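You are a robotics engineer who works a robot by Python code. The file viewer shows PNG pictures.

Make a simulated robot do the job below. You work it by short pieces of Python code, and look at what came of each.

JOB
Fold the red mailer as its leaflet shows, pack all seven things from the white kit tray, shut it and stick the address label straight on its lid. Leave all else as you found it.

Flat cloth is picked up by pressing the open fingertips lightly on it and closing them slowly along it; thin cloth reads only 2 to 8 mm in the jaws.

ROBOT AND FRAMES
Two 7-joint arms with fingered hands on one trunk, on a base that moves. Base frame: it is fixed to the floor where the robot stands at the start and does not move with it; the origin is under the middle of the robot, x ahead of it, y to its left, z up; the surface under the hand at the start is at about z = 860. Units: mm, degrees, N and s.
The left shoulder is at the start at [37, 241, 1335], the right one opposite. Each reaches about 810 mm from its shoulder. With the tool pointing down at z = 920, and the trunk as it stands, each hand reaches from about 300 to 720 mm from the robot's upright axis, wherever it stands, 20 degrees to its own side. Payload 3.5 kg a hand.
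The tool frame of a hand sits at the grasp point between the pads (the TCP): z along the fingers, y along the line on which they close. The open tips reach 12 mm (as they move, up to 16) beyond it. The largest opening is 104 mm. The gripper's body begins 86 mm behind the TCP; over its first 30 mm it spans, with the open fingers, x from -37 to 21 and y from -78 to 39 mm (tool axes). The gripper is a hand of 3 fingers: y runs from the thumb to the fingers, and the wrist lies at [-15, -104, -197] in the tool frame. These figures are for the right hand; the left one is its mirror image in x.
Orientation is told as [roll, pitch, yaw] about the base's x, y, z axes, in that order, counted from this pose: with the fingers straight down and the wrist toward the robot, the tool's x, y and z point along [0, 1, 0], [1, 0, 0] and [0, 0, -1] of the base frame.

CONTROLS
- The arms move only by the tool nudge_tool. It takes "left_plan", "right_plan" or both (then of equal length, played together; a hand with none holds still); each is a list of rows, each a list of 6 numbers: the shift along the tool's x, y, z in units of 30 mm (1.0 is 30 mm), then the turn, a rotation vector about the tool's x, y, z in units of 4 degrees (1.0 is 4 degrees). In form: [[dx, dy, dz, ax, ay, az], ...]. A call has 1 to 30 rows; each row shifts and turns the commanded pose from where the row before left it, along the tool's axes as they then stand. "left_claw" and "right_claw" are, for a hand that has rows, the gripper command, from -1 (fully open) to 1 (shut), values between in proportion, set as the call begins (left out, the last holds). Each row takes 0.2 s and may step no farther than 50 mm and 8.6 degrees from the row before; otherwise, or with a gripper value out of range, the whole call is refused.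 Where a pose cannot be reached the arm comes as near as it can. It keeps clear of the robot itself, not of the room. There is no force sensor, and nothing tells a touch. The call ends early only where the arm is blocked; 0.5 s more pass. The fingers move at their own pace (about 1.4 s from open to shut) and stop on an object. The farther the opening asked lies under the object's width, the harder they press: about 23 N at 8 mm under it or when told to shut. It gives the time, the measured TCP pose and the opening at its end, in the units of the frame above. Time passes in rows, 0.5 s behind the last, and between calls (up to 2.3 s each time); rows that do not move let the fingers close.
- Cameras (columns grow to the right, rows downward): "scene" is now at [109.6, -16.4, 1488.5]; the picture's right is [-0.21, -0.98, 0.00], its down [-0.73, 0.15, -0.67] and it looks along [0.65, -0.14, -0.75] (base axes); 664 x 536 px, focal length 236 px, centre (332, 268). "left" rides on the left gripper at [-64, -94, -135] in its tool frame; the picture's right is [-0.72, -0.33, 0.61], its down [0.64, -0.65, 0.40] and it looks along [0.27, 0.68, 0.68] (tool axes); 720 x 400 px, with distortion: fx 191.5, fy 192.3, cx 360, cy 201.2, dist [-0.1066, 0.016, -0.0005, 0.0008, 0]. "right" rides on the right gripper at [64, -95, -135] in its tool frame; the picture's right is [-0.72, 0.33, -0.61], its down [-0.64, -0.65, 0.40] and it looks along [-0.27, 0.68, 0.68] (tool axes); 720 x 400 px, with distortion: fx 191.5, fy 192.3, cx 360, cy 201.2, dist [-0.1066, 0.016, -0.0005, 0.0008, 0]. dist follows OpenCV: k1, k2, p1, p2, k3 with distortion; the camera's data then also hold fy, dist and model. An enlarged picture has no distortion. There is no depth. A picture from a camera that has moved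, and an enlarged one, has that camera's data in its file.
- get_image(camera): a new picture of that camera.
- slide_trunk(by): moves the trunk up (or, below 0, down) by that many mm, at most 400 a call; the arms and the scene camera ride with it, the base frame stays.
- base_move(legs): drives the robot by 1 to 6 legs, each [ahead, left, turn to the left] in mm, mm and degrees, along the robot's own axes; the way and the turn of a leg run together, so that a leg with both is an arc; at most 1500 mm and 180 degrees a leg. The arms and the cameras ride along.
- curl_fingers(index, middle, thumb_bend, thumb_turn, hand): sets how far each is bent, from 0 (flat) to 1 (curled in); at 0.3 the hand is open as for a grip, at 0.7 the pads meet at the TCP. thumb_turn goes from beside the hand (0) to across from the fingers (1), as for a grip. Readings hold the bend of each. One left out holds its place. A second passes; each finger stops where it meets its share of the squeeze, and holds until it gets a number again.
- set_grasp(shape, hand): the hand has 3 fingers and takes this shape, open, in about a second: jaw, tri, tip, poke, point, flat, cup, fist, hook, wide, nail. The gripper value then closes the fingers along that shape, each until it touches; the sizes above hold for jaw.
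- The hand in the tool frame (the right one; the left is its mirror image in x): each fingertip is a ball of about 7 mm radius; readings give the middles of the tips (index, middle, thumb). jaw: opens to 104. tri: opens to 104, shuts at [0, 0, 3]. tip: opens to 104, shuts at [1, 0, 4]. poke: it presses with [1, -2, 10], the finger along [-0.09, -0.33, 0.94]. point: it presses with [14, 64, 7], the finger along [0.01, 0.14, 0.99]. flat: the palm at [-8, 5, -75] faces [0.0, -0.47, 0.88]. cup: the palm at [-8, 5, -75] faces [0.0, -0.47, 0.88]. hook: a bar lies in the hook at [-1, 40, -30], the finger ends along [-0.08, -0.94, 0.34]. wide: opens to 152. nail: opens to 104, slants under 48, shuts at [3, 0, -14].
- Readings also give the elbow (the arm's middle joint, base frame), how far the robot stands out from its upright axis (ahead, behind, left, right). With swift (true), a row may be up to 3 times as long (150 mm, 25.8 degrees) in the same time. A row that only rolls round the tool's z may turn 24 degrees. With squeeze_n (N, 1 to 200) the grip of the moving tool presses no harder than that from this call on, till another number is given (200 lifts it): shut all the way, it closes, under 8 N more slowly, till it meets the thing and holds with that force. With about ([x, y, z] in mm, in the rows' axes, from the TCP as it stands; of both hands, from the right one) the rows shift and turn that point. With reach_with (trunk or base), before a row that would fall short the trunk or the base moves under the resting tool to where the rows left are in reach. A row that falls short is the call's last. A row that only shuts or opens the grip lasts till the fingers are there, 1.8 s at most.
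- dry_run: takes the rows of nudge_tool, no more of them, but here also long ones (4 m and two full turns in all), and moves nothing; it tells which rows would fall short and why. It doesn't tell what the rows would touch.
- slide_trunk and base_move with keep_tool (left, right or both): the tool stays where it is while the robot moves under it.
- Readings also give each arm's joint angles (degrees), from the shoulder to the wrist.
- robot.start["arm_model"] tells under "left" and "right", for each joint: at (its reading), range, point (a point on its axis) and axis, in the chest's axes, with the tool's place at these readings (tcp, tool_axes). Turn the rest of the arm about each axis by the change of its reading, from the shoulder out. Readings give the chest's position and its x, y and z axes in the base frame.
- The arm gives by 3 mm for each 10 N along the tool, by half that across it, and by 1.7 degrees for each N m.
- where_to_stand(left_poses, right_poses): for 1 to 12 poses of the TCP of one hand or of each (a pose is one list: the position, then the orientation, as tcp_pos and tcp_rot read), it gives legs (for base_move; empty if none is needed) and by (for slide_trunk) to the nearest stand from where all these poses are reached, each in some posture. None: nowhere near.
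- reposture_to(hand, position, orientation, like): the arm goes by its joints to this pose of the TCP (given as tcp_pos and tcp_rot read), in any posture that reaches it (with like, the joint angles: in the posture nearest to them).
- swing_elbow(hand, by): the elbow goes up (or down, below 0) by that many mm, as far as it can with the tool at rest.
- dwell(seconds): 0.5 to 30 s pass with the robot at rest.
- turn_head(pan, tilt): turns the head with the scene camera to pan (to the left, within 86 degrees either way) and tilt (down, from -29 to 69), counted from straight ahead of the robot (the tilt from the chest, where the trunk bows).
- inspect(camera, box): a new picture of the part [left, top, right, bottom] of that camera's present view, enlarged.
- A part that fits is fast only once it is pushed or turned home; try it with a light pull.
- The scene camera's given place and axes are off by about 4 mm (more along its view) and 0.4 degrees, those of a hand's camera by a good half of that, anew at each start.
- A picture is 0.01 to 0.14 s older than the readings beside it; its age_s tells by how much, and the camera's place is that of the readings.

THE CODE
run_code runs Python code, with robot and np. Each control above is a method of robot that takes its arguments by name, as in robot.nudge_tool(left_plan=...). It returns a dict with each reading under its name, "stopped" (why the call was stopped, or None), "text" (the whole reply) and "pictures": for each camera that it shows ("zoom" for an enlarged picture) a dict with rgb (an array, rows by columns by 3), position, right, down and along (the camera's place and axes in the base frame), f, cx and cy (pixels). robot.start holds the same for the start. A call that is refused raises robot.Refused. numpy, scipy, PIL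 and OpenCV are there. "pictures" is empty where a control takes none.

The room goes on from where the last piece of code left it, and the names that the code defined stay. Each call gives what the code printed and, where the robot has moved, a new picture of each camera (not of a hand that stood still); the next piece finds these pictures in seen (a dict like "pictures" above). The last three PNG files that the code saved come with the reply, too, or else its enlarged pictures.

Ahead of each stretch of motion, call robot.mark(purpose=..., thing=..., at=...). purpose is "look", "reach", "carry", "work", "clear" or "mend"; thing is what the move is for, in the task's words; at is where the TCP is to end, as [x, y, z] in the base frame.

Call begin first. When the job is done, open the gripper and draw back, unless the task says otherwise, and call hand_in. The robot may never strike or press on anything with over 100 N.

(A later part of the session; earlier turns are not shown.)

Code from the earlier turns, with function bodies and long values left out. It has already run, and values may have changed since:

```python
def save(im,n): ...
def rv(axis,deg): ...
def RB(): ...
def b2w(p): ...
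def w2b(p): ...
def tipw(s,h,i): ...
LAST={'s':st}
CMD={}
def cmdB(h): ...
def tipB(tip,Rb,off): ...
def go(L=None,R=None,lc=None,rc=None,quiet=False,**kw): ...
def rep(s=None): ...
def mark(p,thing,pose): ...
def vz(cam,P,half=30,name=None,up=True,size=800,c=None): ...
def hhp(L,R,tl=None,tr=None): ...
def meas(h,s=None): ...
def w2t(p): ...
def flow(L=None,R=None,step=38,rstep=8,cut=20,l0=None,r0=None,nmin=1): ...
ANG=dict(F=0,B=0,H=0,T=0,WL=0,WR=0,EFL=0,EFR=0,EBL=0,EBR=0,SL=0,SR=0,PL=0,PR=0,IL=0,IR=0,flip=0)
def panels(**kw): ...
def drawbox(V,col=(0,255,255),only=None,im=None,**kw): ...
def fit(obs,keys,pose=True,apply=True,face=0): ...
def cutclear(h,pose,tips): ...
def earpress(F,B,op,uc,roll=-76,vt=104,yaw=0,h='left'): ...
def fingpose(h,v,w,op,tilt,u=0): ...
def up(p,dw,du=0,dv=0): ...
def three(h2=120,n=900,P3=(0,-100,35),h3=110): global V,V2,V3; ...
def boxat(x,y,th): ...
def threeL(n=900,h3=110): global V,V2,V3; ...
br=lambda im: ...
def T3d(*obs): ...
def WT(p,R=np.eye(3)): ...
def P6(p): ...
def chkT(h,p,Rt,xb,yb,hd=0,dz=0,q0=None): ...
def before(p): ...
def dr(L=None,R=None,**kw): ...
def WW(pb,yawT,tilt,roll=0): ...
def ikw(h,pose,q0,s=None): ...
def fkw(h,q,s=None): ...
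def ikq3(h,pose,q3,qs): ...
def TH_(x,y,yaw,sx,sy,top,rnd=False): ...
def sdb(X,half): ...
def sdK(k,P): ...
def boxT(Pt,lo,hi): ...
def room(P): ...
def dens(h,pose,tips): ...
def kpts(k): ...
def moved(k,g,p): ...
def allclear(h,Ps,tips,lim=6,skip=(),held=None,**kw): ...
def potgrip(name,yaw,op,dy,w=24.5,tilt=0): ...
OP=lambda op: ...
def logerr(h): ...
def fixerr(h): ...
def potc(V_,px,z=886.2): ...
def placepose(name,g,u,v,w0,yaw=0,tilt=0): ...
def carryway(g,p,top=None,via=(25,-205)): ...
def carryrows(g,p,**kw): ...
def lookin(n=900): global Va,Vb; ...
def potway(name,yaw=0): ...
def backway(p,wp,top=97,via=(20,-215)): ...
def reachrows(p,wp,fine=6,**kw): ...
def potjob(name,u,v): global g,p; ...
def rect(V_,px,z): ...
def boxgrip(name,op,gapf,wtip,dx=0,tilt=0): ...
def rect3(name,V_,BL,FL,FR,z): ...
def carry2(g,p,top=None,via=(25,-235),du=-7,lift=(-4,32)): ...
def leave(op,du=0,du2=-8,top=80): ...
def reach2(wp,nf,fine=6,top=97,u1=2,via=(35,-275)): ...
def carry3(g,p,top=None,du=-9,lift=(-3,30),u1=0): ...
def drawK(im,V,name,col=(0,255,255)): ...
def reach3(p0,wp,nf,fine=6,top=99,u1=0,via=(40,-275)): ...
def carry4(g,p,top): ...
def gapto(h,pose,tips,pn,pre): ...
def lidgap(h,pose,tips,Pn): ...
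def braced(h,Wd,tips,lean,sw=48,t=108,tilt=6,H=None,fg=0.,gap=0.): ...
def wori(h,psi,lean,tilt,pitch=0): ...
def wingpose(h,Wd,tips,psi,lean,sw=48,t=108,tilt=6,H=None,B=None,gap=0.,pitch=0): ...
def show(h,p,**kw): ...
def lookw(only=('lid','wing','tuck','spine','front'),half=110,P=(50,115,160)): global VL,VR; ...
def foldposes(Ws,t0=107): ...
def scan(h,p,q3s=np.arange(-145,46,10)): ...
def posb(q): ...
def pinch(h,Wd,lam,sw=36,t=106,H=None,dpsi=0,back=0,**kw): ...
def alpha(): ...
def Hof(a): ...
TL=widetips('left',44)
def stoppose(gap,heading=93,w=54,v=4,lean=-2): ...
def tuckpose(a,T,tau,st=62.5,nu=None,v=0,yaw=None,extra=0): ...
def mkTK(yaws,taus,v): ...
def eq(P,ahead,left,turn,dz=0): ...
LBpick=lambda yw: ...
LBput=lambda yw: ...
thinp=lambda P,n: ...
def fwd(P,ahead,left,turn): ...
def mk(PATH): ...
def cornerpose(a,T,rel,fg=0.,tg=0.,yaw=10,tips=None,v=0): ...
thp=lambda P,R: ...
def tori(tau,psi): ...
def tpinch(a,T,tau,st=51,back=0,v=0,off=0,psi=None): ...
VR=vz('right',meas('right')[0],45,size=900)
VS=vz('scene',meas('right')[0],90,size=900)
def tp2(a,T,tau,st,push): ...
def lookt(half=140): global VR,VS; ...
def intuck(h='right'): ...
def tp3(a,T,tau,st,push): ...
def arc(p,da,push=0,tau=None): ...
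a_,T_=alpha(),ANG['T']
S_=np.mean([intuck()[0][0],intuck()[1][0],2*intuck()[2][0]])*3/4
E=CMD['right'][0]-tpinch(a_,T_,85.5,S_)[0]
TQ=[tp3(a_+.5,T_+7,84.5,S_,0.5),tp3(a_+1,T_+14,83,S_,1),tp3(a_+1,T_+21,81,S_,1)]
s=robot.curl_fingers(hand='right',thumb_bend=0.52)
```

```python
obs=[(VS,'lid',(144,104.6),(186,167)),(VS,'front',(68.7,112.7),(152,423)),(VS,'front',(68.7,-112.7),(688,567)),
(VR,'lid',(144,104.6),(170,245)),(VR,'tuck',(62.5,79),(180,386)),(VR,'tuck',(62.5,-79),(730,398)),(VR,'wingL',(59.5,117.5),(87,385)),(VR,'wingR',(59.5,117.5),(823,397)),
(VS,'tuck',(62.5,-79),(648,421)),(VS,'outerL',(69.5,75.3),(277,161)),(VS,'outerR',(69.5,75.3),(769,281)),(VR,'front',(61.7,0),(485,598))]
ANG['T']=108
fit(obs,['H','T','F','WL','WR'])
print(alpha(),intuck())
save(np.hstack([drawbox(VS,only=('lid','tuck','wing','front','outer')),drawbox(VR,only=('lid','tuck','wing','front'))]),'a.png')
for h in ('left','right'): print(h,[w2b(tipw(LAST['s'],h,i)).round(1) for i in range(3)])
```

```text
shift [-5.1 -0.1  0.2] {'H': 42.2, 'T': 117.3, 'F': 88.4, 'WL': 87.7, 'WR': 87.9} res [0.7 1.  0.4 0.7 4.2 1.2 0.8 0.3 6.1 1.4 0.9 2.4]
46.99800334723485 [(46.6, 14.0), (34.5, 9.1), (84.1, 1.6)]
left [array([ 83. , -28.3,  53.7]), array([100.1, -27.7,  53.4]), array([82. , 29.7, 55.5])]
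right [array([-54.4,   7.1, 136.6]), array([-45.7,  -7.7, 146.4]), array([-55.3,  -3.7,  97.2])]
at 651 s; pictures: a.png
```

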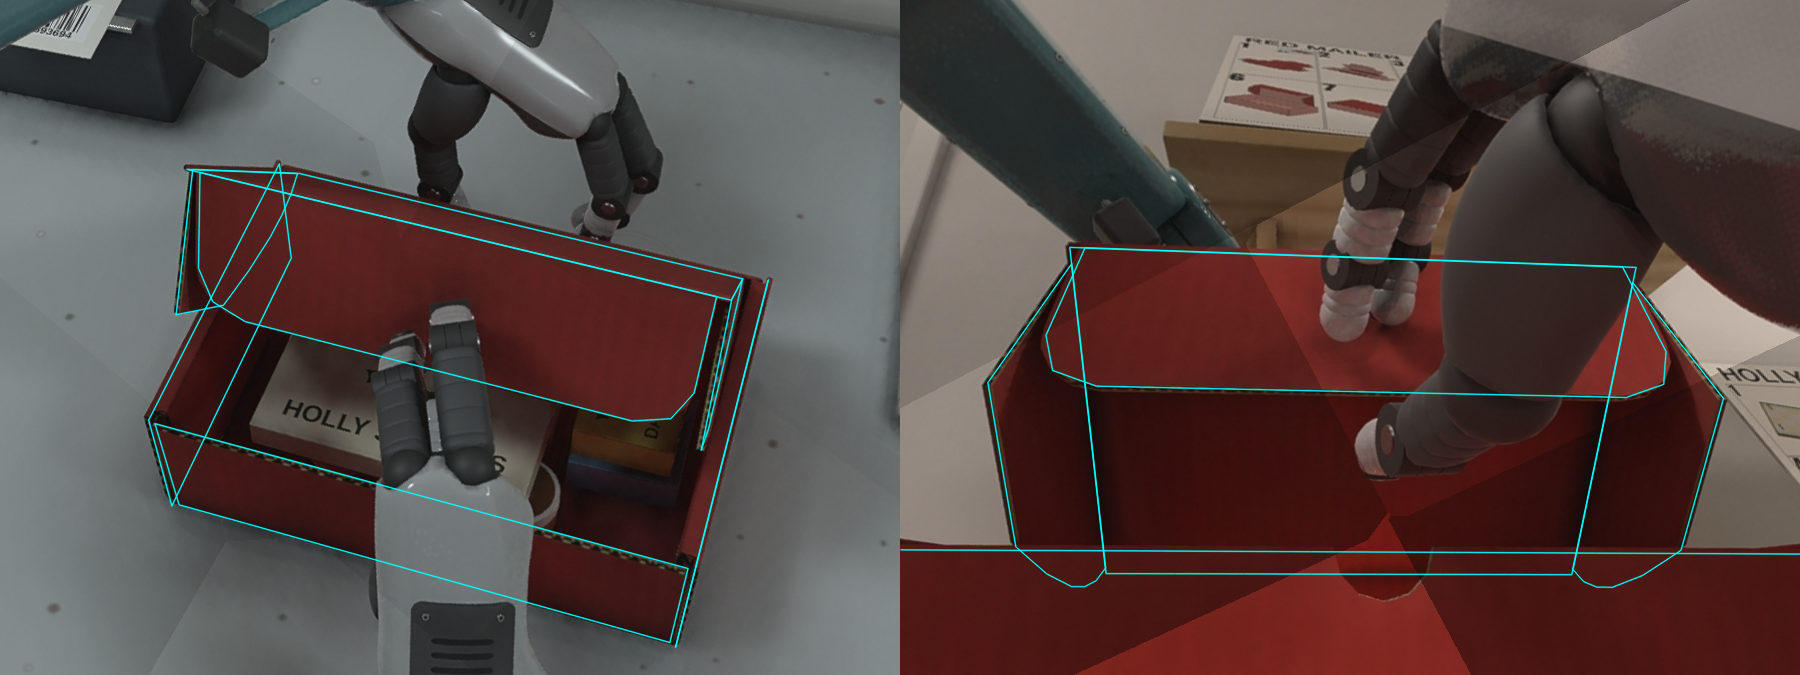

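```python
mark('work','lid and tuck flap of the red mailer',CMD['right'])
s=robot.curl_fingers(index=0.22,hand='right'); LAST['s']=s
print(s['right_fingertips'],s['right_bend'],s['right_tcp_pos'],s['right_tcp_rot'],intuck())
print([ (j['range']) for j in robot.start['arm_model']['right']['joints']] if 'joints' in robot.start['arm_model']['right'] else robot.start['arm_model']['right'])
```

```text
[[6.8, 54.7, 3.6], [-5.6, 14.5, 4.2], [-1.2, -35.6, 3.1]] [0.32, 0.64, 0.51, 1.0] [565.4, -195.5, 992.8] [18.9, -81.6, -10.3] [(-3.9, 21.5), (34.7, 9.3), (84.3, 1.8)]
{'at': [29.22, 21.21, -7.33, 128.69, 21.04, -113.36, 20.31], 'range': [[-66.0, 170.0], [-23.0, 147.0], [-147.0, 147.0], [2.0, 144.0], [-164.0, 164.0], [-115.0, 115.0], [-172.0, 172.0]], 'point': [[20.0, -173.5, 0.0], [20.0, -240.5, 0.0], [61.2, -273.3, -73.6], [182.8, -346.2, -232.6], [245.3, -323.8, -166.7], [322.7, -263.4, -4.9], [357.9, -263.4, -47.2]], 'axis': [[0.0, -1.0, 0.0], [-0.8728, 0.0, -0.4881], [0.4551, -0.3618, -0.8137], [-0.0639, -0.9247, 0.3754], [0.4087, 0.3189, 0.8551], [0.2673, -0.9377, 0.222], [0.639, 0.0001, -0.7692]], 'slides': [False, False, False, False, False, False, False], 'tcp': [436.4, -248.3, -196.9], 'tool_axes': [[-0.0004, 1.0, -0.0002], [0.9989, 0.0004, 0.0474], [0.0474, -0.0002, -0.9989]]}
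at 652 s; pictures: scene, right
```

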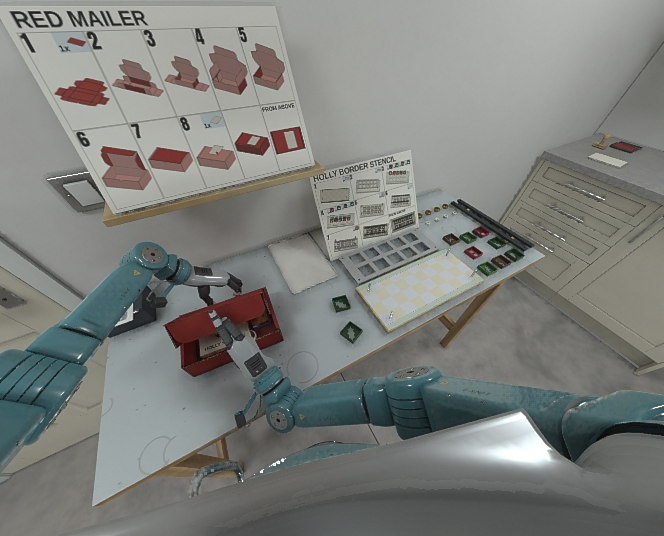

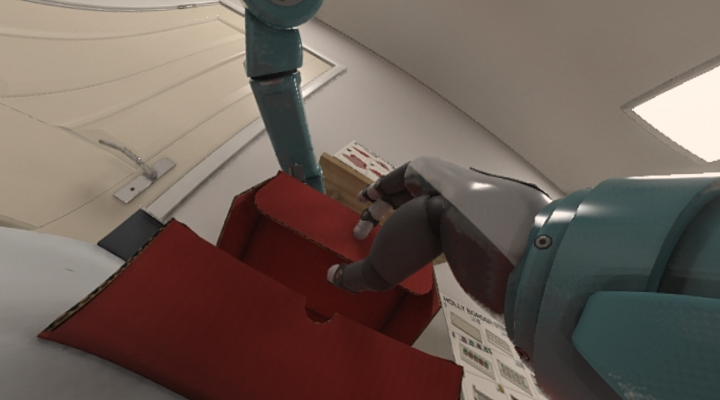

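```python
s=robot.get_image(camera='right'); print({k:s[k] for k in s if k.startswith('right_') or k=='t'})
```

```text
{}
at 652 s; pictures: none, as the robot has not moved
```

```python
TF=np.array([[6.8,68.5,-2],[-5.6,14.5,4.2],[-1.2,-35.6,3.1]])
def mori(tau,psi,yaw=0): return rv([0,0,1],yaw)@tori(tau,psi)
def mpose(a,T,tau,sm=34.7,psi=0,yaw=0,v=-7.7,off=9.2):
    (o,d,ax,n),_=panels(H=Hof(a),T=T)['tuck']
    return tipB(o+sm*d+v*ax-off*n,mori(tau,psi,yaw),TF[1])
def inlid(p,a,i=0):
    (o,d,ax,n),_=panels(H=Hof(a))['lid']; q=w2b(p[0]+p[1]@TF[i])-o
    return round(float(144-q@d),1),round(float(-q@n-8.5),1),round(float(q@ax),1)
print(cmdB('right')[0], w2b(mpose(47,117.3,81,psi=18)[0]))
for yw in (0,10,20):
  keys=[(47,117.3,81,18,0),(46.5,106,66,14,yw*.3),(45,104,48,8,yw*.6),(43,104,33,3,yw*.9),(36,104,27,0,yw),(28,104,26,0,yw),(20,101,26,0,yw)]
  Ps=[mpose(a,T,tau,psi=psi,yaw=y) for a,T,tau,psi,y in keys]
  print('yaw',yw,[inlid(p,k[0]) for p,k in zip(Ps,keys)])
  Rr=flow(R=Ps[1:],cut=5)[1]; print(len(Rr),dr(R=Rr),hhp(None,Rr,TL,TF))
  print(scan('right',Rr) if False else '')
lookt()
```

```text
[-51.3  -5.7 132.2] [-53.7  -3.7 132.8]
yaw 0 [(-33.2, -7.0, 2.2), (-28.3, 2.0, 2.8), (-11.2, 9.1, 3.7), (5.9, 9.7, 4.4), (18.5, 6.5, 4.7), (26.2, 2.9, 4.7), (30.6, -1.2, 4.7)]
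9 every row is in reach (69.0, 'cam', 'indextip', 5)

yaw 10 [(-33.2, -7.0, 2.2), (-28.7, 1.6, 3.5), (-12.2, 8.2, 6.8), (4.1, 8.0, 10.7), (16.2, 4.9, 12.4), (23.7, 1.6, 12.5), (28.0, -2.1, 12.5)]
8 every row is in reach (64.8, 'cam', 'indextip', 5)

yaw 20 [(-33.2, -7.0, 2.2), (-29.1, 1.2, 4.2), (-13.4, 7.0, 9.8), (1.7, 5.7, 16.6), (12.8, 2.4, 19.4), (20.0, -0.4, 19.6), (24.1, -3.6, 19.6)]
8 every row is in reach (61.1, 'cam', 'indextip', 5)

at 652 s; pictures: scene, a.png
```

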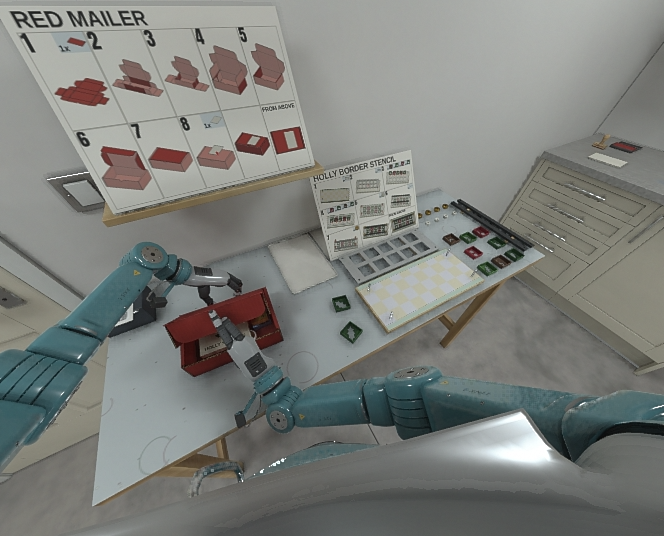

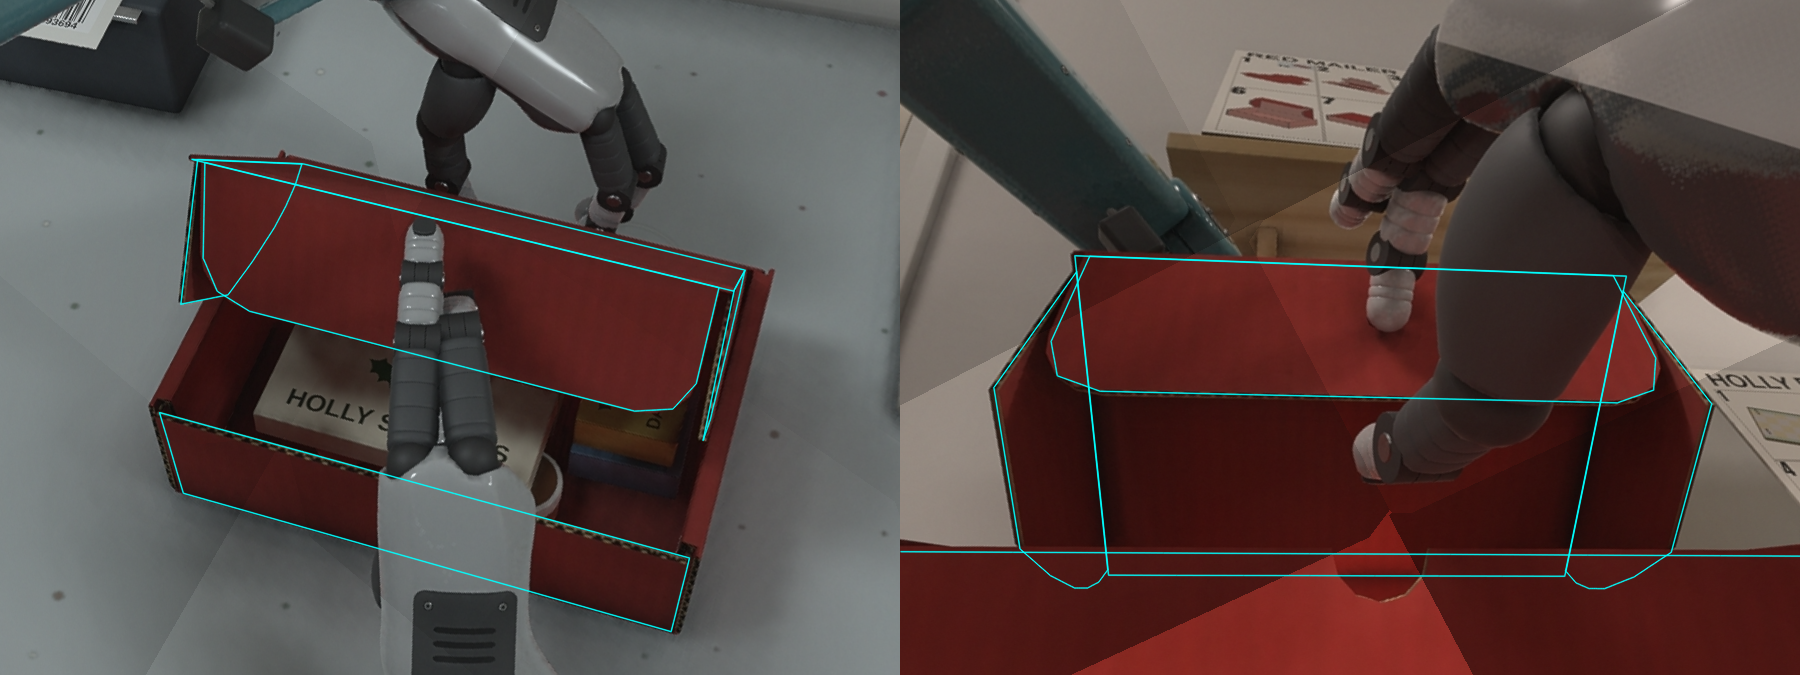

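```python
yw=5
keys=[(46.5,106,66,14,yw*.3),(45,104,48,8,yw*.6),(43,104,33,3,yw*.9),(38,104,27,0,yw)]
Ps=[up(mpose(a,T,tau,psi=psi,yaw=y),-0.3,1.2,-1) for a,T,tau,psi,y in keys]
Rr=flow(R=Ps,cut=5,rstep=6.5,step=14)[1]
q=LAST['s']['right_joint angles']
for p in Rr:
    r_=ikw('right',p,q); q=r_[0]; print(np.round(q),np.round(r_[1],2))
print(len(Rr),dr(R=Rr))
mark('work','lid and tuck flap of the red mailer',Rr[-1])
s=go(R=Rr); lookt()
```

```text
[  28.   -3.  -90.   64. -100.  -66.  131.] 0.0
[ 27.  -0. -87.  73. -93. -61. 122.] 0.0
[ 25.   1. -84.  80. -84. -58. 112.] 0.0
[ 24.   1. -82.  85. -75. -57. 101.] 0.0
[ 24.   1. -80.  90. -65. -58.  91.] 0.0
[ 24.  -0. -79.  93. -55. -61.  82.] 0.0
[ 25.  -2. -77.  95. -47. -64.  74.] 0.0
[ 25.  -4. -75.  96. -39. -69.  67.] 0.0
[ 26.  -6. -74.  95. -34. -73.  62.] 0.0
9 every row is in reach
t 654.4 stopped None
L B [86.   0.3 57. ] rpy [ -2.    0.1 -85. ] err [-0.5  0.  -1. ] [-0.1  0.   0. ] w 43.6 wide [0.53, 0.53, 0.52, 1.0] q [  51   23  -40   49 -102   70  112]
   tips [[-6.1, 29.2, 4.1], [10.9, 29.0, 3.8], [0.5, -30.3, 3.1]] B [[82.3, -29.3, 53.1], [99.2, -27.6, 52.8], [83.7, 30.5, 53.9]]
R B [-79.1  -2.2 128.3] rpy [  0.  -27.3   5. ] err [-1.8  2.2  0.3] [ 0.  -0.3 -0. ] w 93.7 fingers [0.19, 0.68, 0.48, 1.0] q [ 31  -5 -79  95 -31 -76  67]
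   tips [[6.9, 73.1, -4.5], [-6.7, 9.7, 3.6], [-1.2, -35.6, 3.1]] B [[-17.1, 10.1, 165.8], [-68.3, -8.0, 129.5], [-109.1, -6.0, 109.2]]
at 654 s; pictures: scene, right, a.png
```

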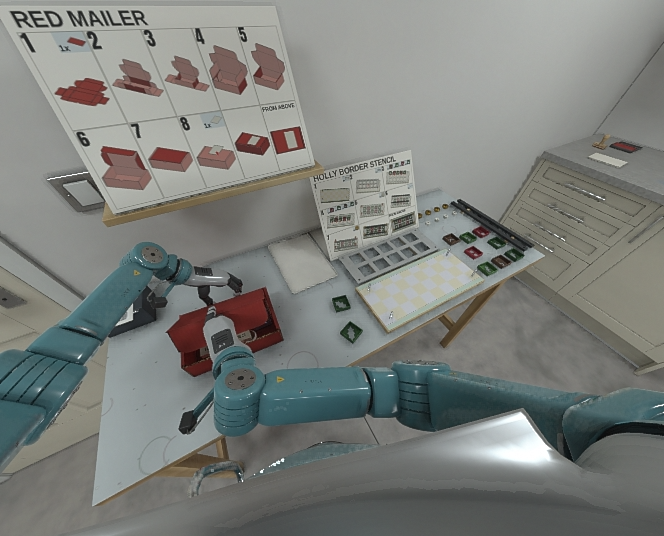

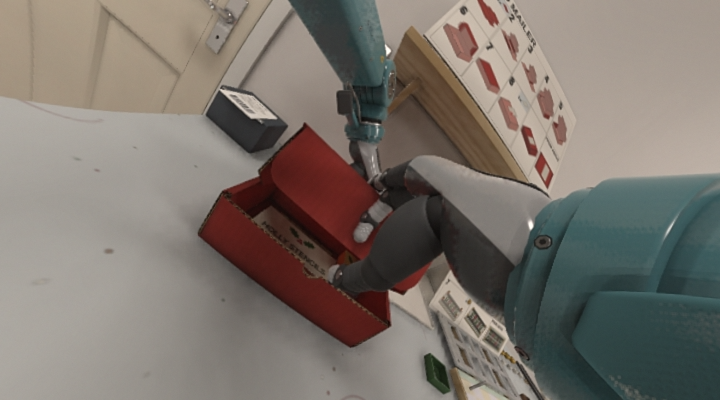

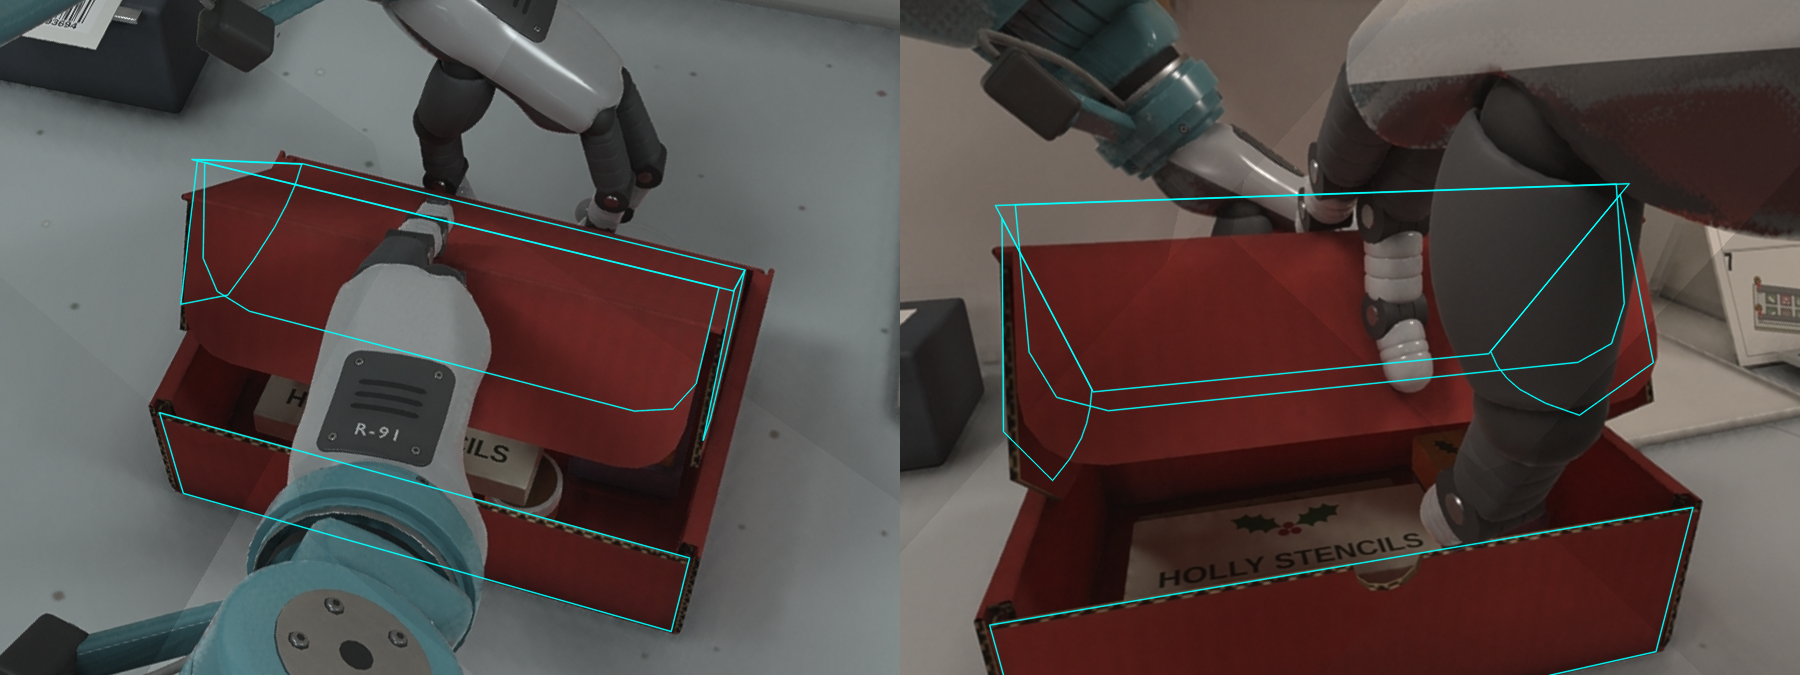

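```python
obs=[(VS,'lid',(144,104.6),(184,196)),(VS,'front',(68.7,112.7),(158,412)),(VS,'front',(68.7,-112.7),(690,557)),
(VR,'lid',(144,104.6),(96,250)),(VR,'tuck',(62.5,79),(205,464)),(VS,'tuck',(62.5,-79),(636,468)),(VR,'front',(68.7,112.7),(88,626)),(VR,'front',(68.7,-112.7),(793,507)),(VS,'outerL',(69.5,75.3),(282,152)),(VS,'outerR',(69.5,75.3),(773,271))]
ANG['T']=104; ANG['H']=Hof(38)
fit(obs,['H','T','F'])
TF=np.array(LAST['s']['right_fingertips'])
print(alpha(),intuck(),inlid(meas('right'),alpha()))
save(np.hstack([drawbox(VS,only=('lid','tuck','wing','front','outer')),drawbox(VR,only=('lid','tuck','wing','front'))]),'a.png')
for a in (30,26,24,22,20,15):
    print(a,[(T,np.round((lambda o,d,ax,n:(o+62.5*d-1.5*n)[[0,2]])(*panels(H=Hof(a),T=T)['tuck'][0]),1).tolist()) for T in (96,100,104,108)])
o,d,ax,n=panels()['front'][0]; print('wall inner top',o+68.7*d+1.5*n)
```

```text
shift [ 0.3 -0.4  0. ] {'H': 48.2, 'T': 99.5, 'F': 88.1} res [0.8 0.8 0.3 0.4 0.4 6.1 0.7 0.2 1.3 1. ]
40.977261806815946 [(-10.5, -15.4), (47.2, 9.3), (85.9, 33.5)] (13.5, 4.4, 10.5)
30 [(96, [-78.8, 86.0]), (100, [-74.8, 84.3]), (104, [-70.6, 82.8]), (108, [-66.4, 81.7])]
26 [(96, [-79.5, 75.4]), (100, [-75.4, 74.0]), (104, [-71.1, 72.8]), (108, [-66.9, 71.9])]
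24 [(96, [-79.5, 70.1]), (100, [-75.4, 68.8]), (104, [-71.1, 67.8]), (108, [-66.8, 67.1])]
22 [(96, [-79.4, 64.8]), (100, [-75.2, 63.6]), (104, [-71.0, 62.8]), (108, [-66.6, 62.2])]
20 [(96, [-79.2, 59.5]), (100, [-74.9, 58.5]), (104, [-70.6, 57.7]), (108, [-66.3, 57.3])]
15 [(96, [-77.6, 46.3]), (100, [-73.3, 45.6]), (104, [-68.9, 45.3]), (108, [-64.6, 45.3])]
wall inner top [-74.5   0.   70.2]
at 654 s; pictures: a.png
```

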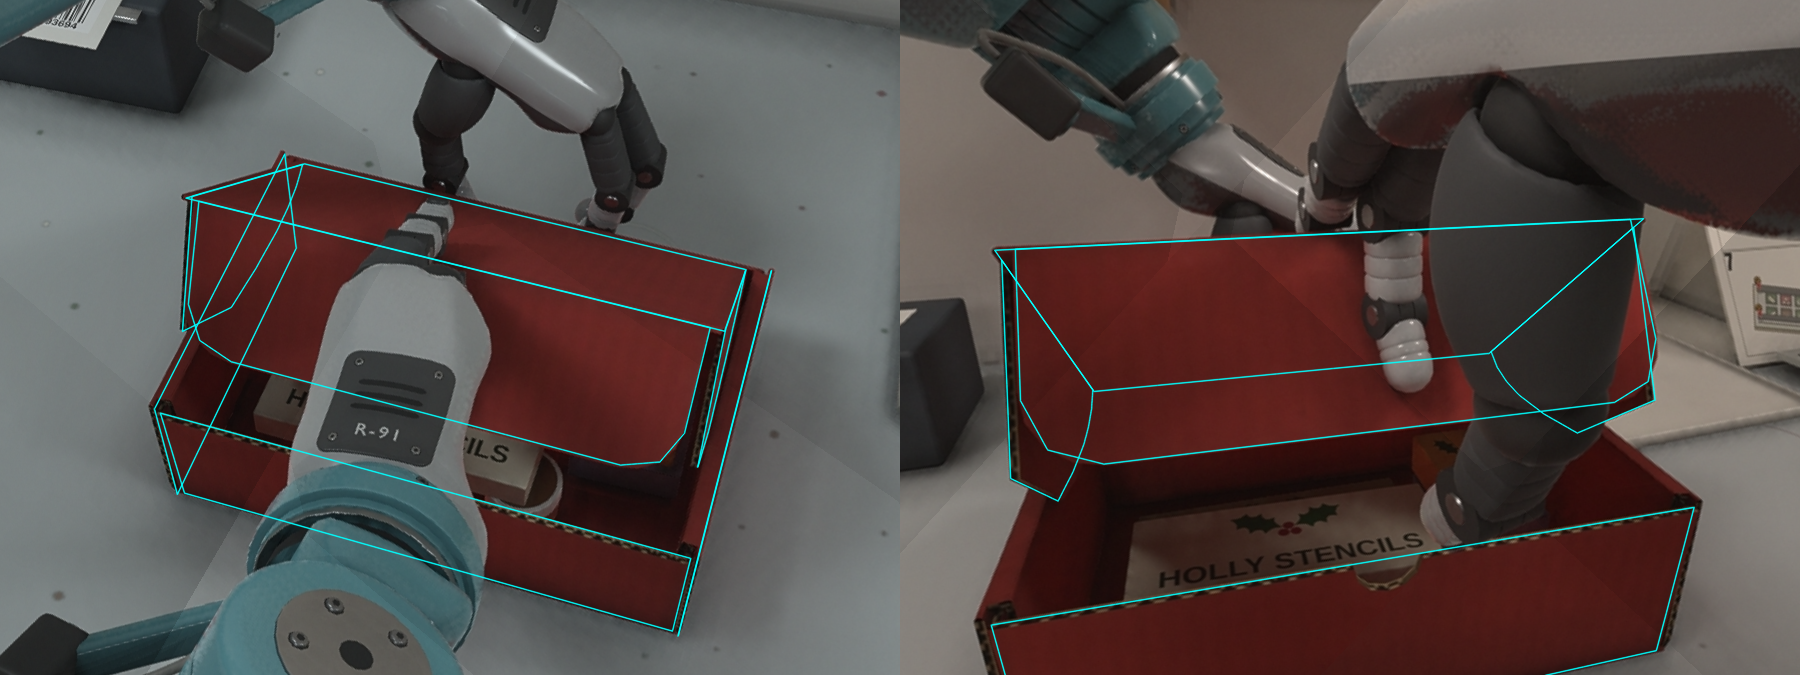

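```python
def mp2(a,T,tau,hgt=3,yaw=5,v=-8):
    f=lambda sm:inlid(mpose(a,T,tau,sm=sm,yaw=yaw,v=v,off=9.3),a)[1]-hgt
    ss=np.arange(20,62,.5); vals=np.array([f(x) for x in ss]); sm=ss[np.abs(vals).argmin()]
    p=mpose(a,T,tau,sm=sm,yaw=yaw,v=v,off=9.3); return p,sm,inlid(p,a)
for a,T in ((41,99.5),(34,103),(27,105),(22,103),(19,100)):
    print(a,T,[(tau,)+mp2(a,T,tau)[1:] for tau in (24,27,30,34)])
E=(CMD['right'][0]-meas('right')[0])@RB(); print(E)
Ps=[up(mp2(a,T,tau)[0],E[2],E[0],E[1]) for a,T,tau in ((34,103,27),(27,105,28))]
Rr=flow(R=Ps,cut=3,step=9)[1]; print(len(Rr),dr(R=Rr),[w2b(p[0]).round(1) for p in Rr])
mark('work','lid and tuck flap of the red mailer',Rr[-1])
s=go(R=Rr)
def lookt2(P=(-60,0,90.),half=150):
    global VR,VS
    VR=vz('right',b2w(np.array(P)),half,size=900); VS=vz('scene',b2w(np.array([-20,0,80.])),170,size=900)
    save(np.hstack([drawbox(VS,only=('lid','tuck','front')),drawbox(VR,only=('lid','tuck','front'))]),'a.png')
ANG['H']=Hof(27); ANG['T']=105; lookt2()
```

```text
41 99.5 [(24, np.float64(47.5), (17.1, 3.1, 10.3)), (27, np.float64(48.5), (14.0, 3.0, 10.2)), (30, np.float64(49.5), (10.9, 2.8, 10.0)), (34, np.float64(50.0), (6.6, 3.1, 9.7))]
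34 103 [(24, np.float64(45.0), (26.6, 2.8, 10.3)), (27, np.float64(46.0), (23.8, 3.2, 10.2)), (30, np.float64(47.5), (21.0, 2.9, 10.0)), (34, np.float64(48.5), (17.0, 3.2, 9.7))]
27 105 [(24, np.float64(41.0), (34.0, 3.2, 10.3)), (27, np.float64(43.0), (31.6, 3.0, 10.2)), (30, np.float64(44.5), (29.0, 3.1, 10.0)), (34, np.float64(46.5), (25.5, 2.9, 9.7))]
22 103 [(24, np.float64(38.0), (36.4, 3.1, 10.3)), (27, np.float64(40.0), (34.1, 3.1, 10.2)), (30, np.float64(42.0), (31.8, 2.9, 10.0)), (34, np.float64(44.0), (28.3, 3.1, 9.7))]
19 100 [(24, np.float64(36.0), (36.6, 3.1, 10.3)), (27, np.float64(38.0), (34.3, 3.2, 10.2)), (30, np.float64(40.0), (32.0, 3.2, 10.0)), (34, np.float64(42.5), (28.6, 3.1, 9.7))]
[ 1.8 -2.2 -0.3]
4 every row is in reach [array([-79.1,  -4.2, 119.5]), array([-80.6,  -4.4, 110.9]), array([-81.7,  -4.4, 102.3]), array([-82.7,  -4.4,  93.6])]
t 655.7 stopped None
L B [85.7  1.1 57. ] rpy [ -2.    0.1 -84.9] err [-0.4  0.4 -1. ] [-0.1  0.   0.1] w 44.4 wide [0.54, 0.53, 0.53, 1.0] q [  51   23  -40   50 -102   70  112]
   tips [[-5.6, 28.8, 3.0], [10.9, 29.0, 3.8], [0.6, -30.3, 2.4]] B [[82.6, -28.1, 54.1], [99.0, -26.8, 52.8], [83.6, 31.3, 54.6]]
R B [-84.9  -3.1  94.4] rpy [ -0.  -28.4   5.1] err [-2.2  1.3  0.8] [ 0.  -0.4  0.1] w 95.1 fingers [0.18, 0.69, 0.48, 1.0] q [ 34  -3 -87  90 -32 -75  78]
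   tips [[7.0, 74.9, -5.5], [-7.1, 9.1, 2.5], [-1.2, -35.6, 3.1]] B [[-22.5, 9.5, 134.9], [-75.1, -9.3, 96.5], [-114.5, -6.9, 74.7]]
at 656 s; pictures: scene, right, a.png
```

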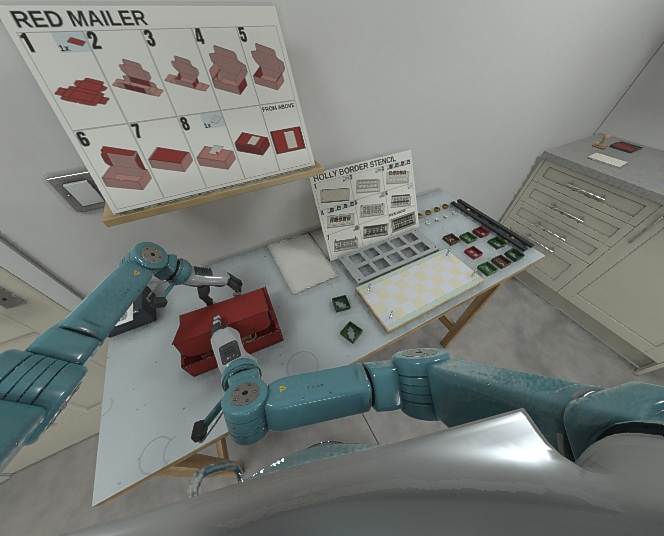

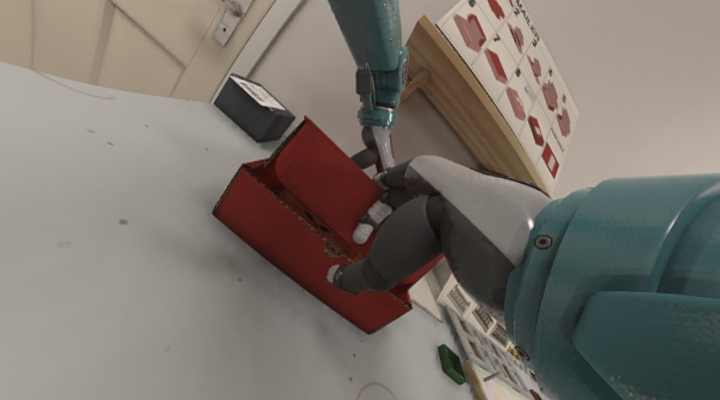

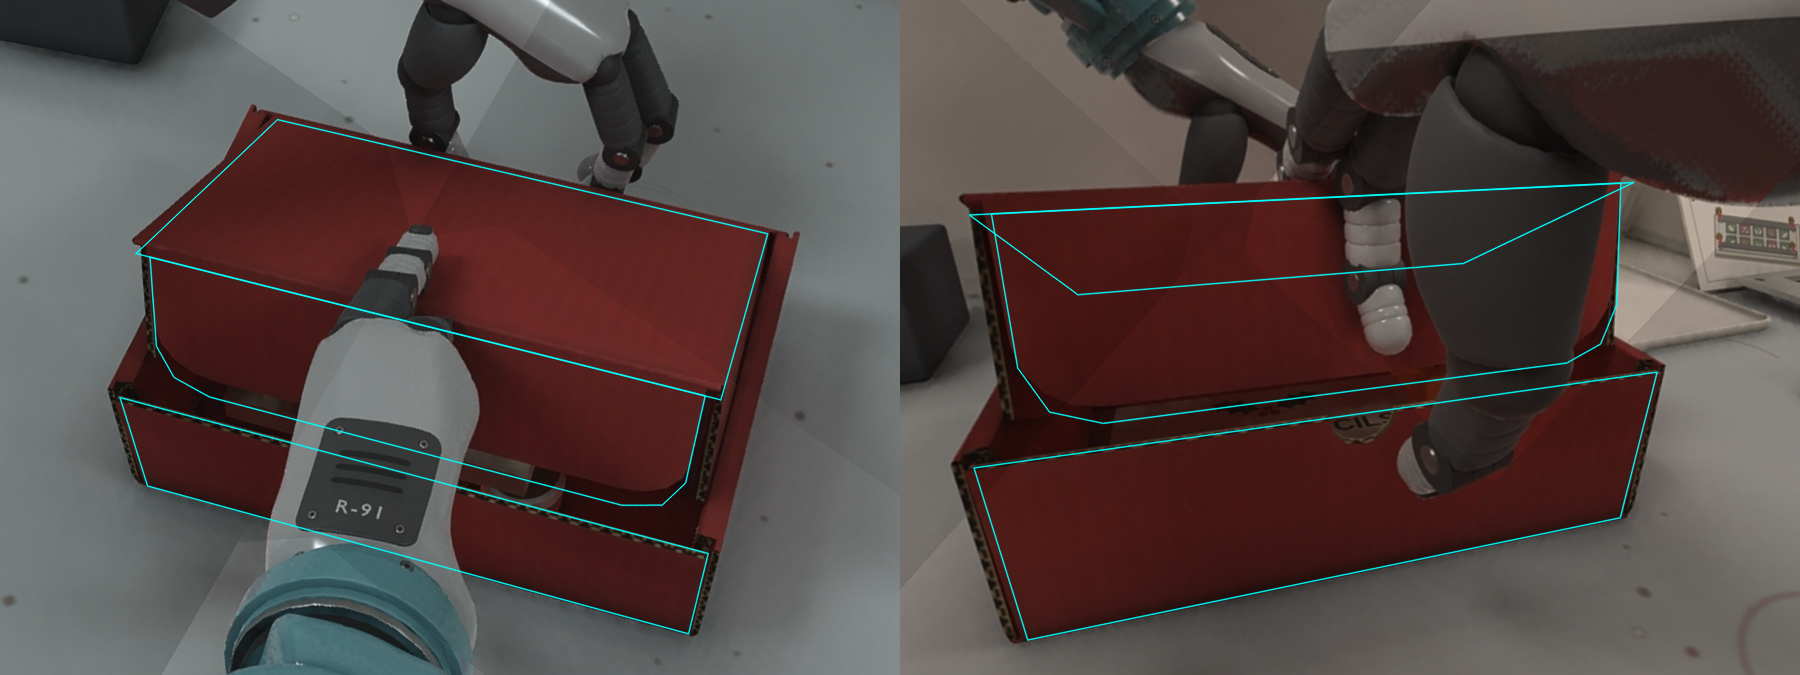

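```python
obs=[(VS,'lid',(144,104.6),(135,241)),(VS,'front',(68.7,112.7),(119,397)),(VS,'front',(68.7,-112.7),(709,553)),
(VR,'lid',(144,104.6),(63,198)),(VR,'tuck',(62.5,79),(197,405)),(VS,'tuck',(62.5,-79),(627,490)),(VR,'front',(68.7,112.7),(72,468)),(VR,'front',(68.7,-112.7),(757,372)),(VS,'outerL',(69.5,75.3),(252,106)),(VS,'outerR',(69.5,75.3),(798,233)),(VS,'lid',(144,-104.6),(722,386))]
fit(obs,['H','T','F'])
TF=np.array(LAST['s']['right_fingertips'])
print(alpha(),intuck(),inlid(meas('right'),alpha()))
o,d,ax,n=panels()['tuck'][0]; print('tuck tip outer',o+62.5*d-1.5*n)
o,d,ax,n=panels()['front'][0]; print('wall inner top',o+68.7*d+1.5*n)
save(np.hstack([drawbox(VS,only=('lid','tuck','wing','front','outer')),drawbox(VR,only=('lid','tuck','wing','front'))]),'a.png')
```

```text
shift [0.3 0.4 0.1] {'H': 60.3, 'T': 108.4, 'F': 87.8} res [0.3 0.2 0.7 0.8 1.1 1.  0.  0.4 1.1 1.3 0.2]
28.832760273120627 [(-0.5, -31.0), (46.7, 13.8), (75.2, 48.6)] (29.3, 1.8, 9.1)
tuck tip outer [-66.2   0.   78.7]
wall inner top [-74.9   0.   70.2]
at 656 s; pictures: a.png
```

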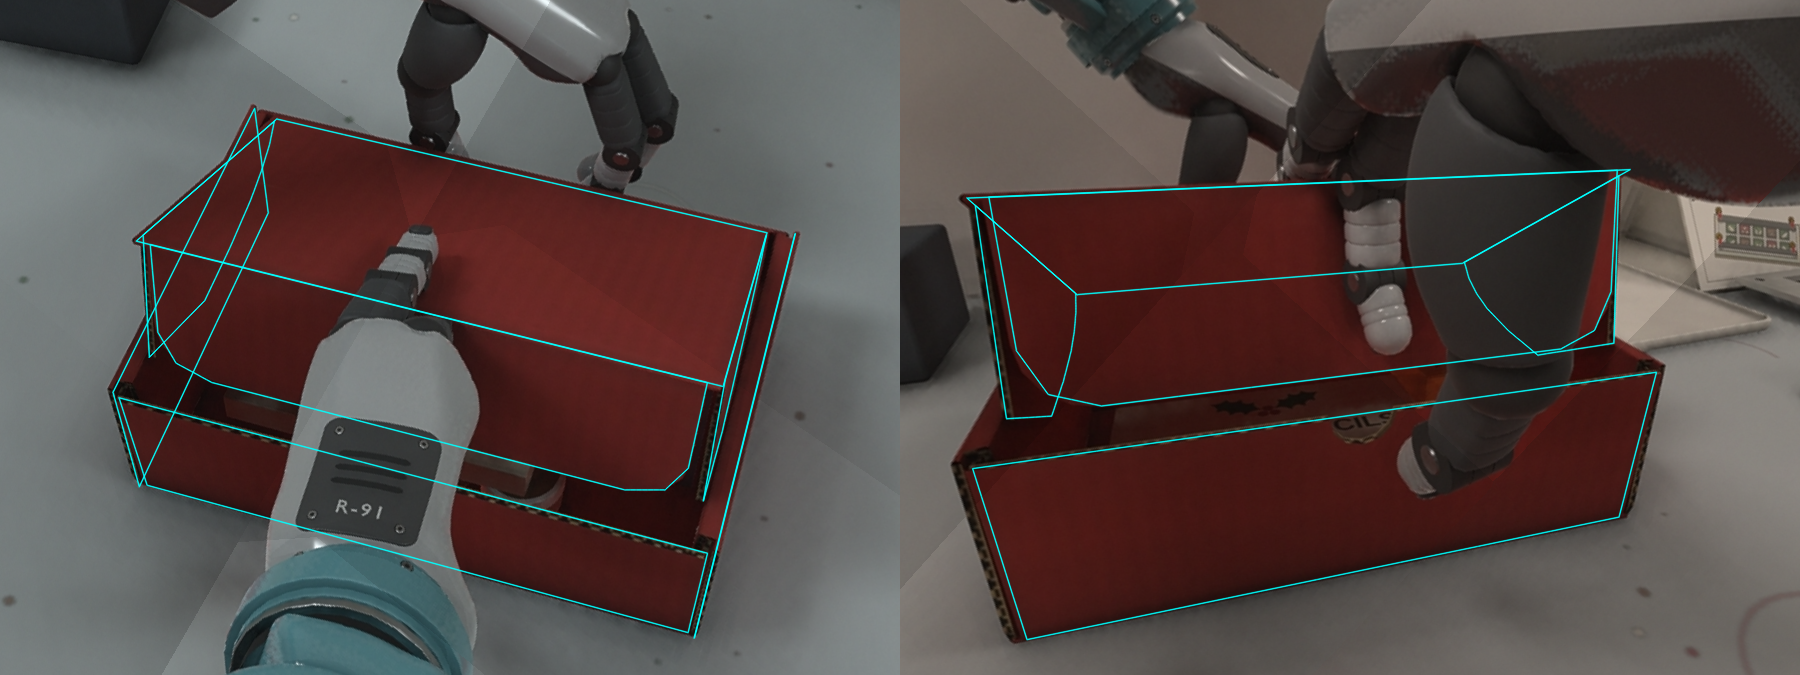

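```python
def ipose(a,tau,t=29.3,hgt=1.8,yaw=5,v=9.1):
    (o,d,ax,n),_=panels(H=Hof(a))['lid']; return tipB(o+(144-t)*d+v*ax-(8.5+hgt)*n,mori(tau,0,yaw),TF[0])
E=(CMD['right'][0]-meas('right')[0])@RB()
keys=[(25,28.5,1.8),(21,27,1.5),(15,20,1),(8,14,0),(0,10,-1)]
Ps=[up(ipose(a,tau,hgt=hg),E[2],E[0],E[1]) for a,tau,hg in keys]
for p,k in zip(Ps,keys): print(k,w2b(p[0]+p[1]@TF[1]).round(1),allclear('right',[p],TF,lim=8,H=Hof(k[0]),T=96 if k[0]<22 else 105))
Rr=flow(R=Ps,cut=3,step=9,rstep=5)[1]; print(len(Rr),dr(R=Rr),hhp(None,Rr,TL,TF))
mark('work','lid of the red mailer',Rr[-1])
s=go(R=Rr)
ANG['H']=Hof(0); ANG['T']=88; lookt2(P=(-60,0,60.))
```

```text
(25, 28.5, 1.8) [-77.3 -11.   89.1] {'lid:index': (1.4, 0), 'tuck:middle': (-4.2, 0)}
(21, 27, 1.5) [-82.1 -11.1  83.2] {'front:middletip': (6.4, 0), 'lid:indextip': (1.3, 0), 'tuck:middle': (-5.4, 0)}
(15, 20, 1) [-91.1 -11.4  78.6] {'lid:indextip': (0.5, 0), 'tuck:middle': (1.3, 0)}
(8, 14, 0) [-97.9 -11.7  70.4] {'front:middle': (6.1, 0), 'lid:indextip': (-0.8, 0), 'tuck:middle': (4.9, 0)}
(0, 10, -1) [-101.7  -11.8   57.9] {'front:middle': (2.3, 0), 'lid:indextip': (-2.1, 0), 'tuck:middle': (7.1, 0)}
6 every row is in reach (90.4, 'cam', 'index', 0)
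t 657.5 stopped None
L B [85.4  0.6 56.8] rpy [ -2.    0.1 -85.1] err [-0.4  0.3 -1.2] [-0.1  0.   0. ] w 43.4 wide [0.54, 0.53, 0.55, 1.0] q [  51   23  -40   50 -102   70  112]
   tips [[-5.6, 28.8, 3.0], [10.9, 29.0, 3.8], [-0.4, -29.8, 2.6]] B [[82.2, -28.6, 53.9], [98.6, -27.4, 52.6], [82.4, 30.2, 54.3]]
R B [-110.7   -3.1   60.4] rpy [  0.1 -10.5   5.1] err [1.  2.5 1.6] [ 0.1 -0.5  0.1] w 96.4 fingers [0.18, 0.66, 0.48, 1.0] q [ 38  -5 -86  89 -10 -80  73]
   tips [[7.0, 75.5, -4.3], [-5.9, 13.0, 3.7], [-1.2, -35.6, 3.1]] B [[-38.2, 10.4, 78.4], [-96.8, -7.7, 59.1], [-144.9, -7.3, 50.9]]
at 657 s; pictures: scene, right, a.png
```

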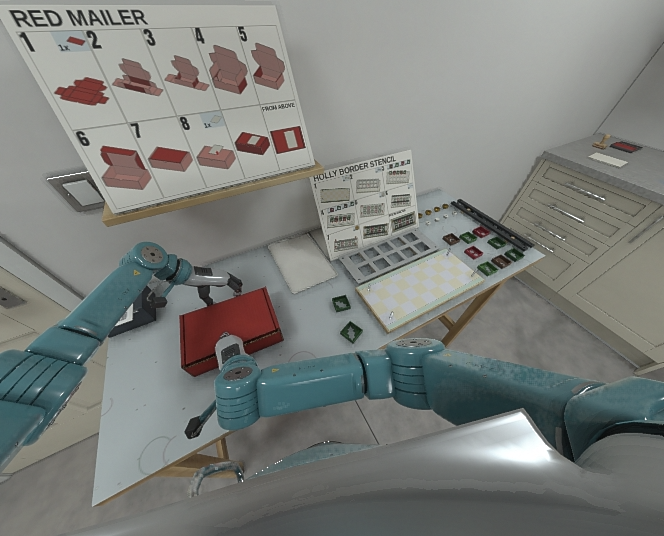

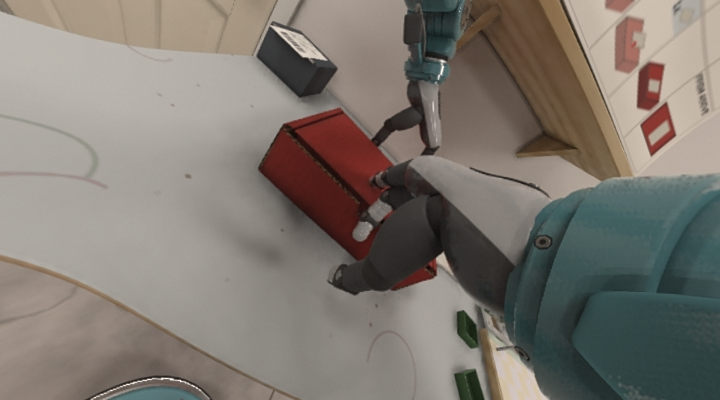

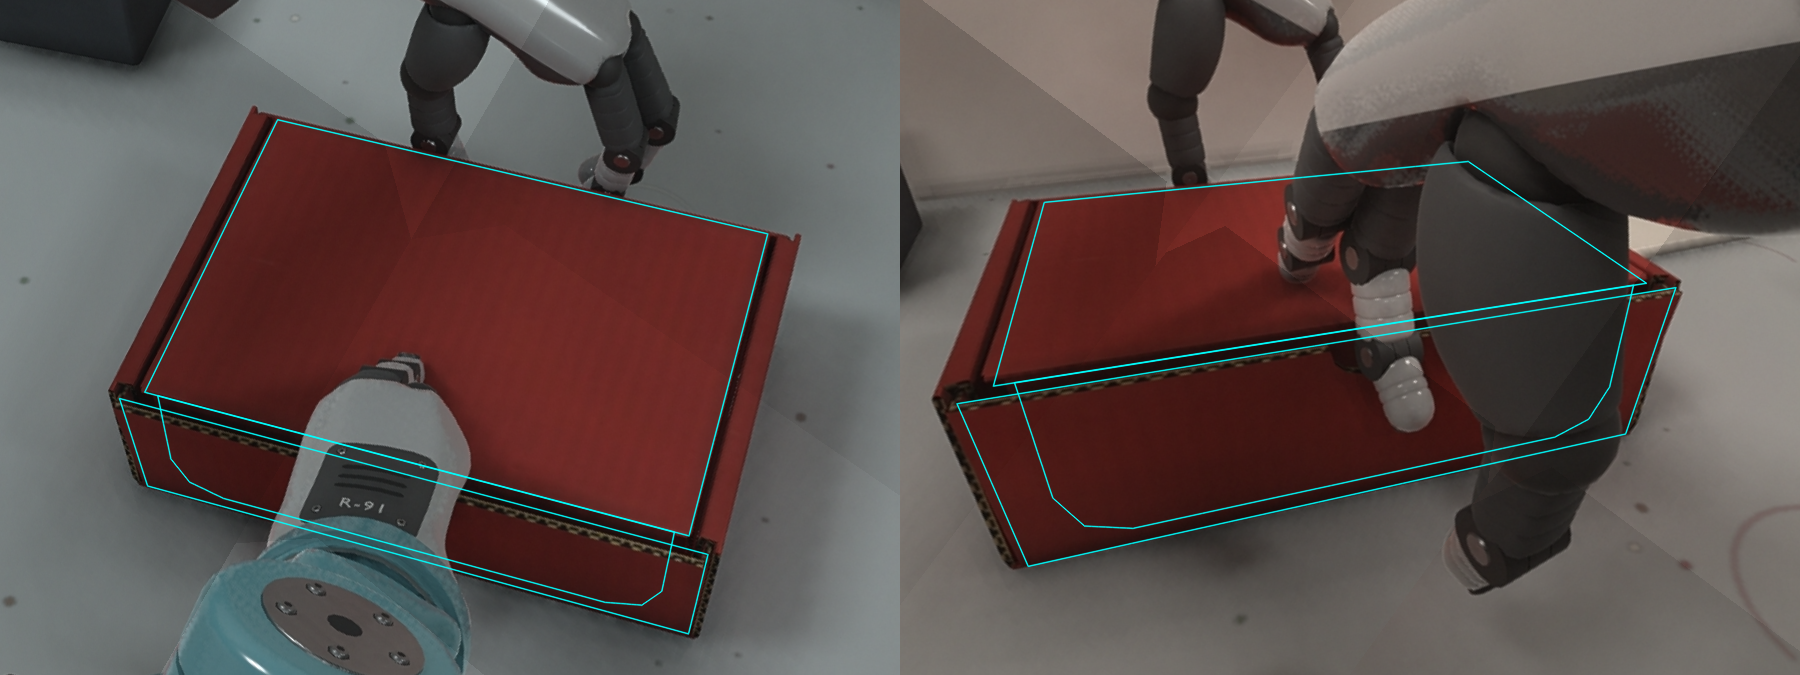

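```python
V1=vz('right',b2w(np.array([-72,95,66.])),40,size=900); V2=vz('scene',b2w(np.array([-72,-95,66.])),45,size=900)
save(np.hstack([drawbox(V1,only=('lid','front','outer')),drawbox(V2,only=('lid','front','outer'))]),'a.png')
V3=vz('left',b2w(np.array([0,0,70.])),170,size=1200); save(drawbox(V3,only=('lid','front','outer','back')),'b.png')
```

```text
at 657 s; pictures: a.png, b.png
```

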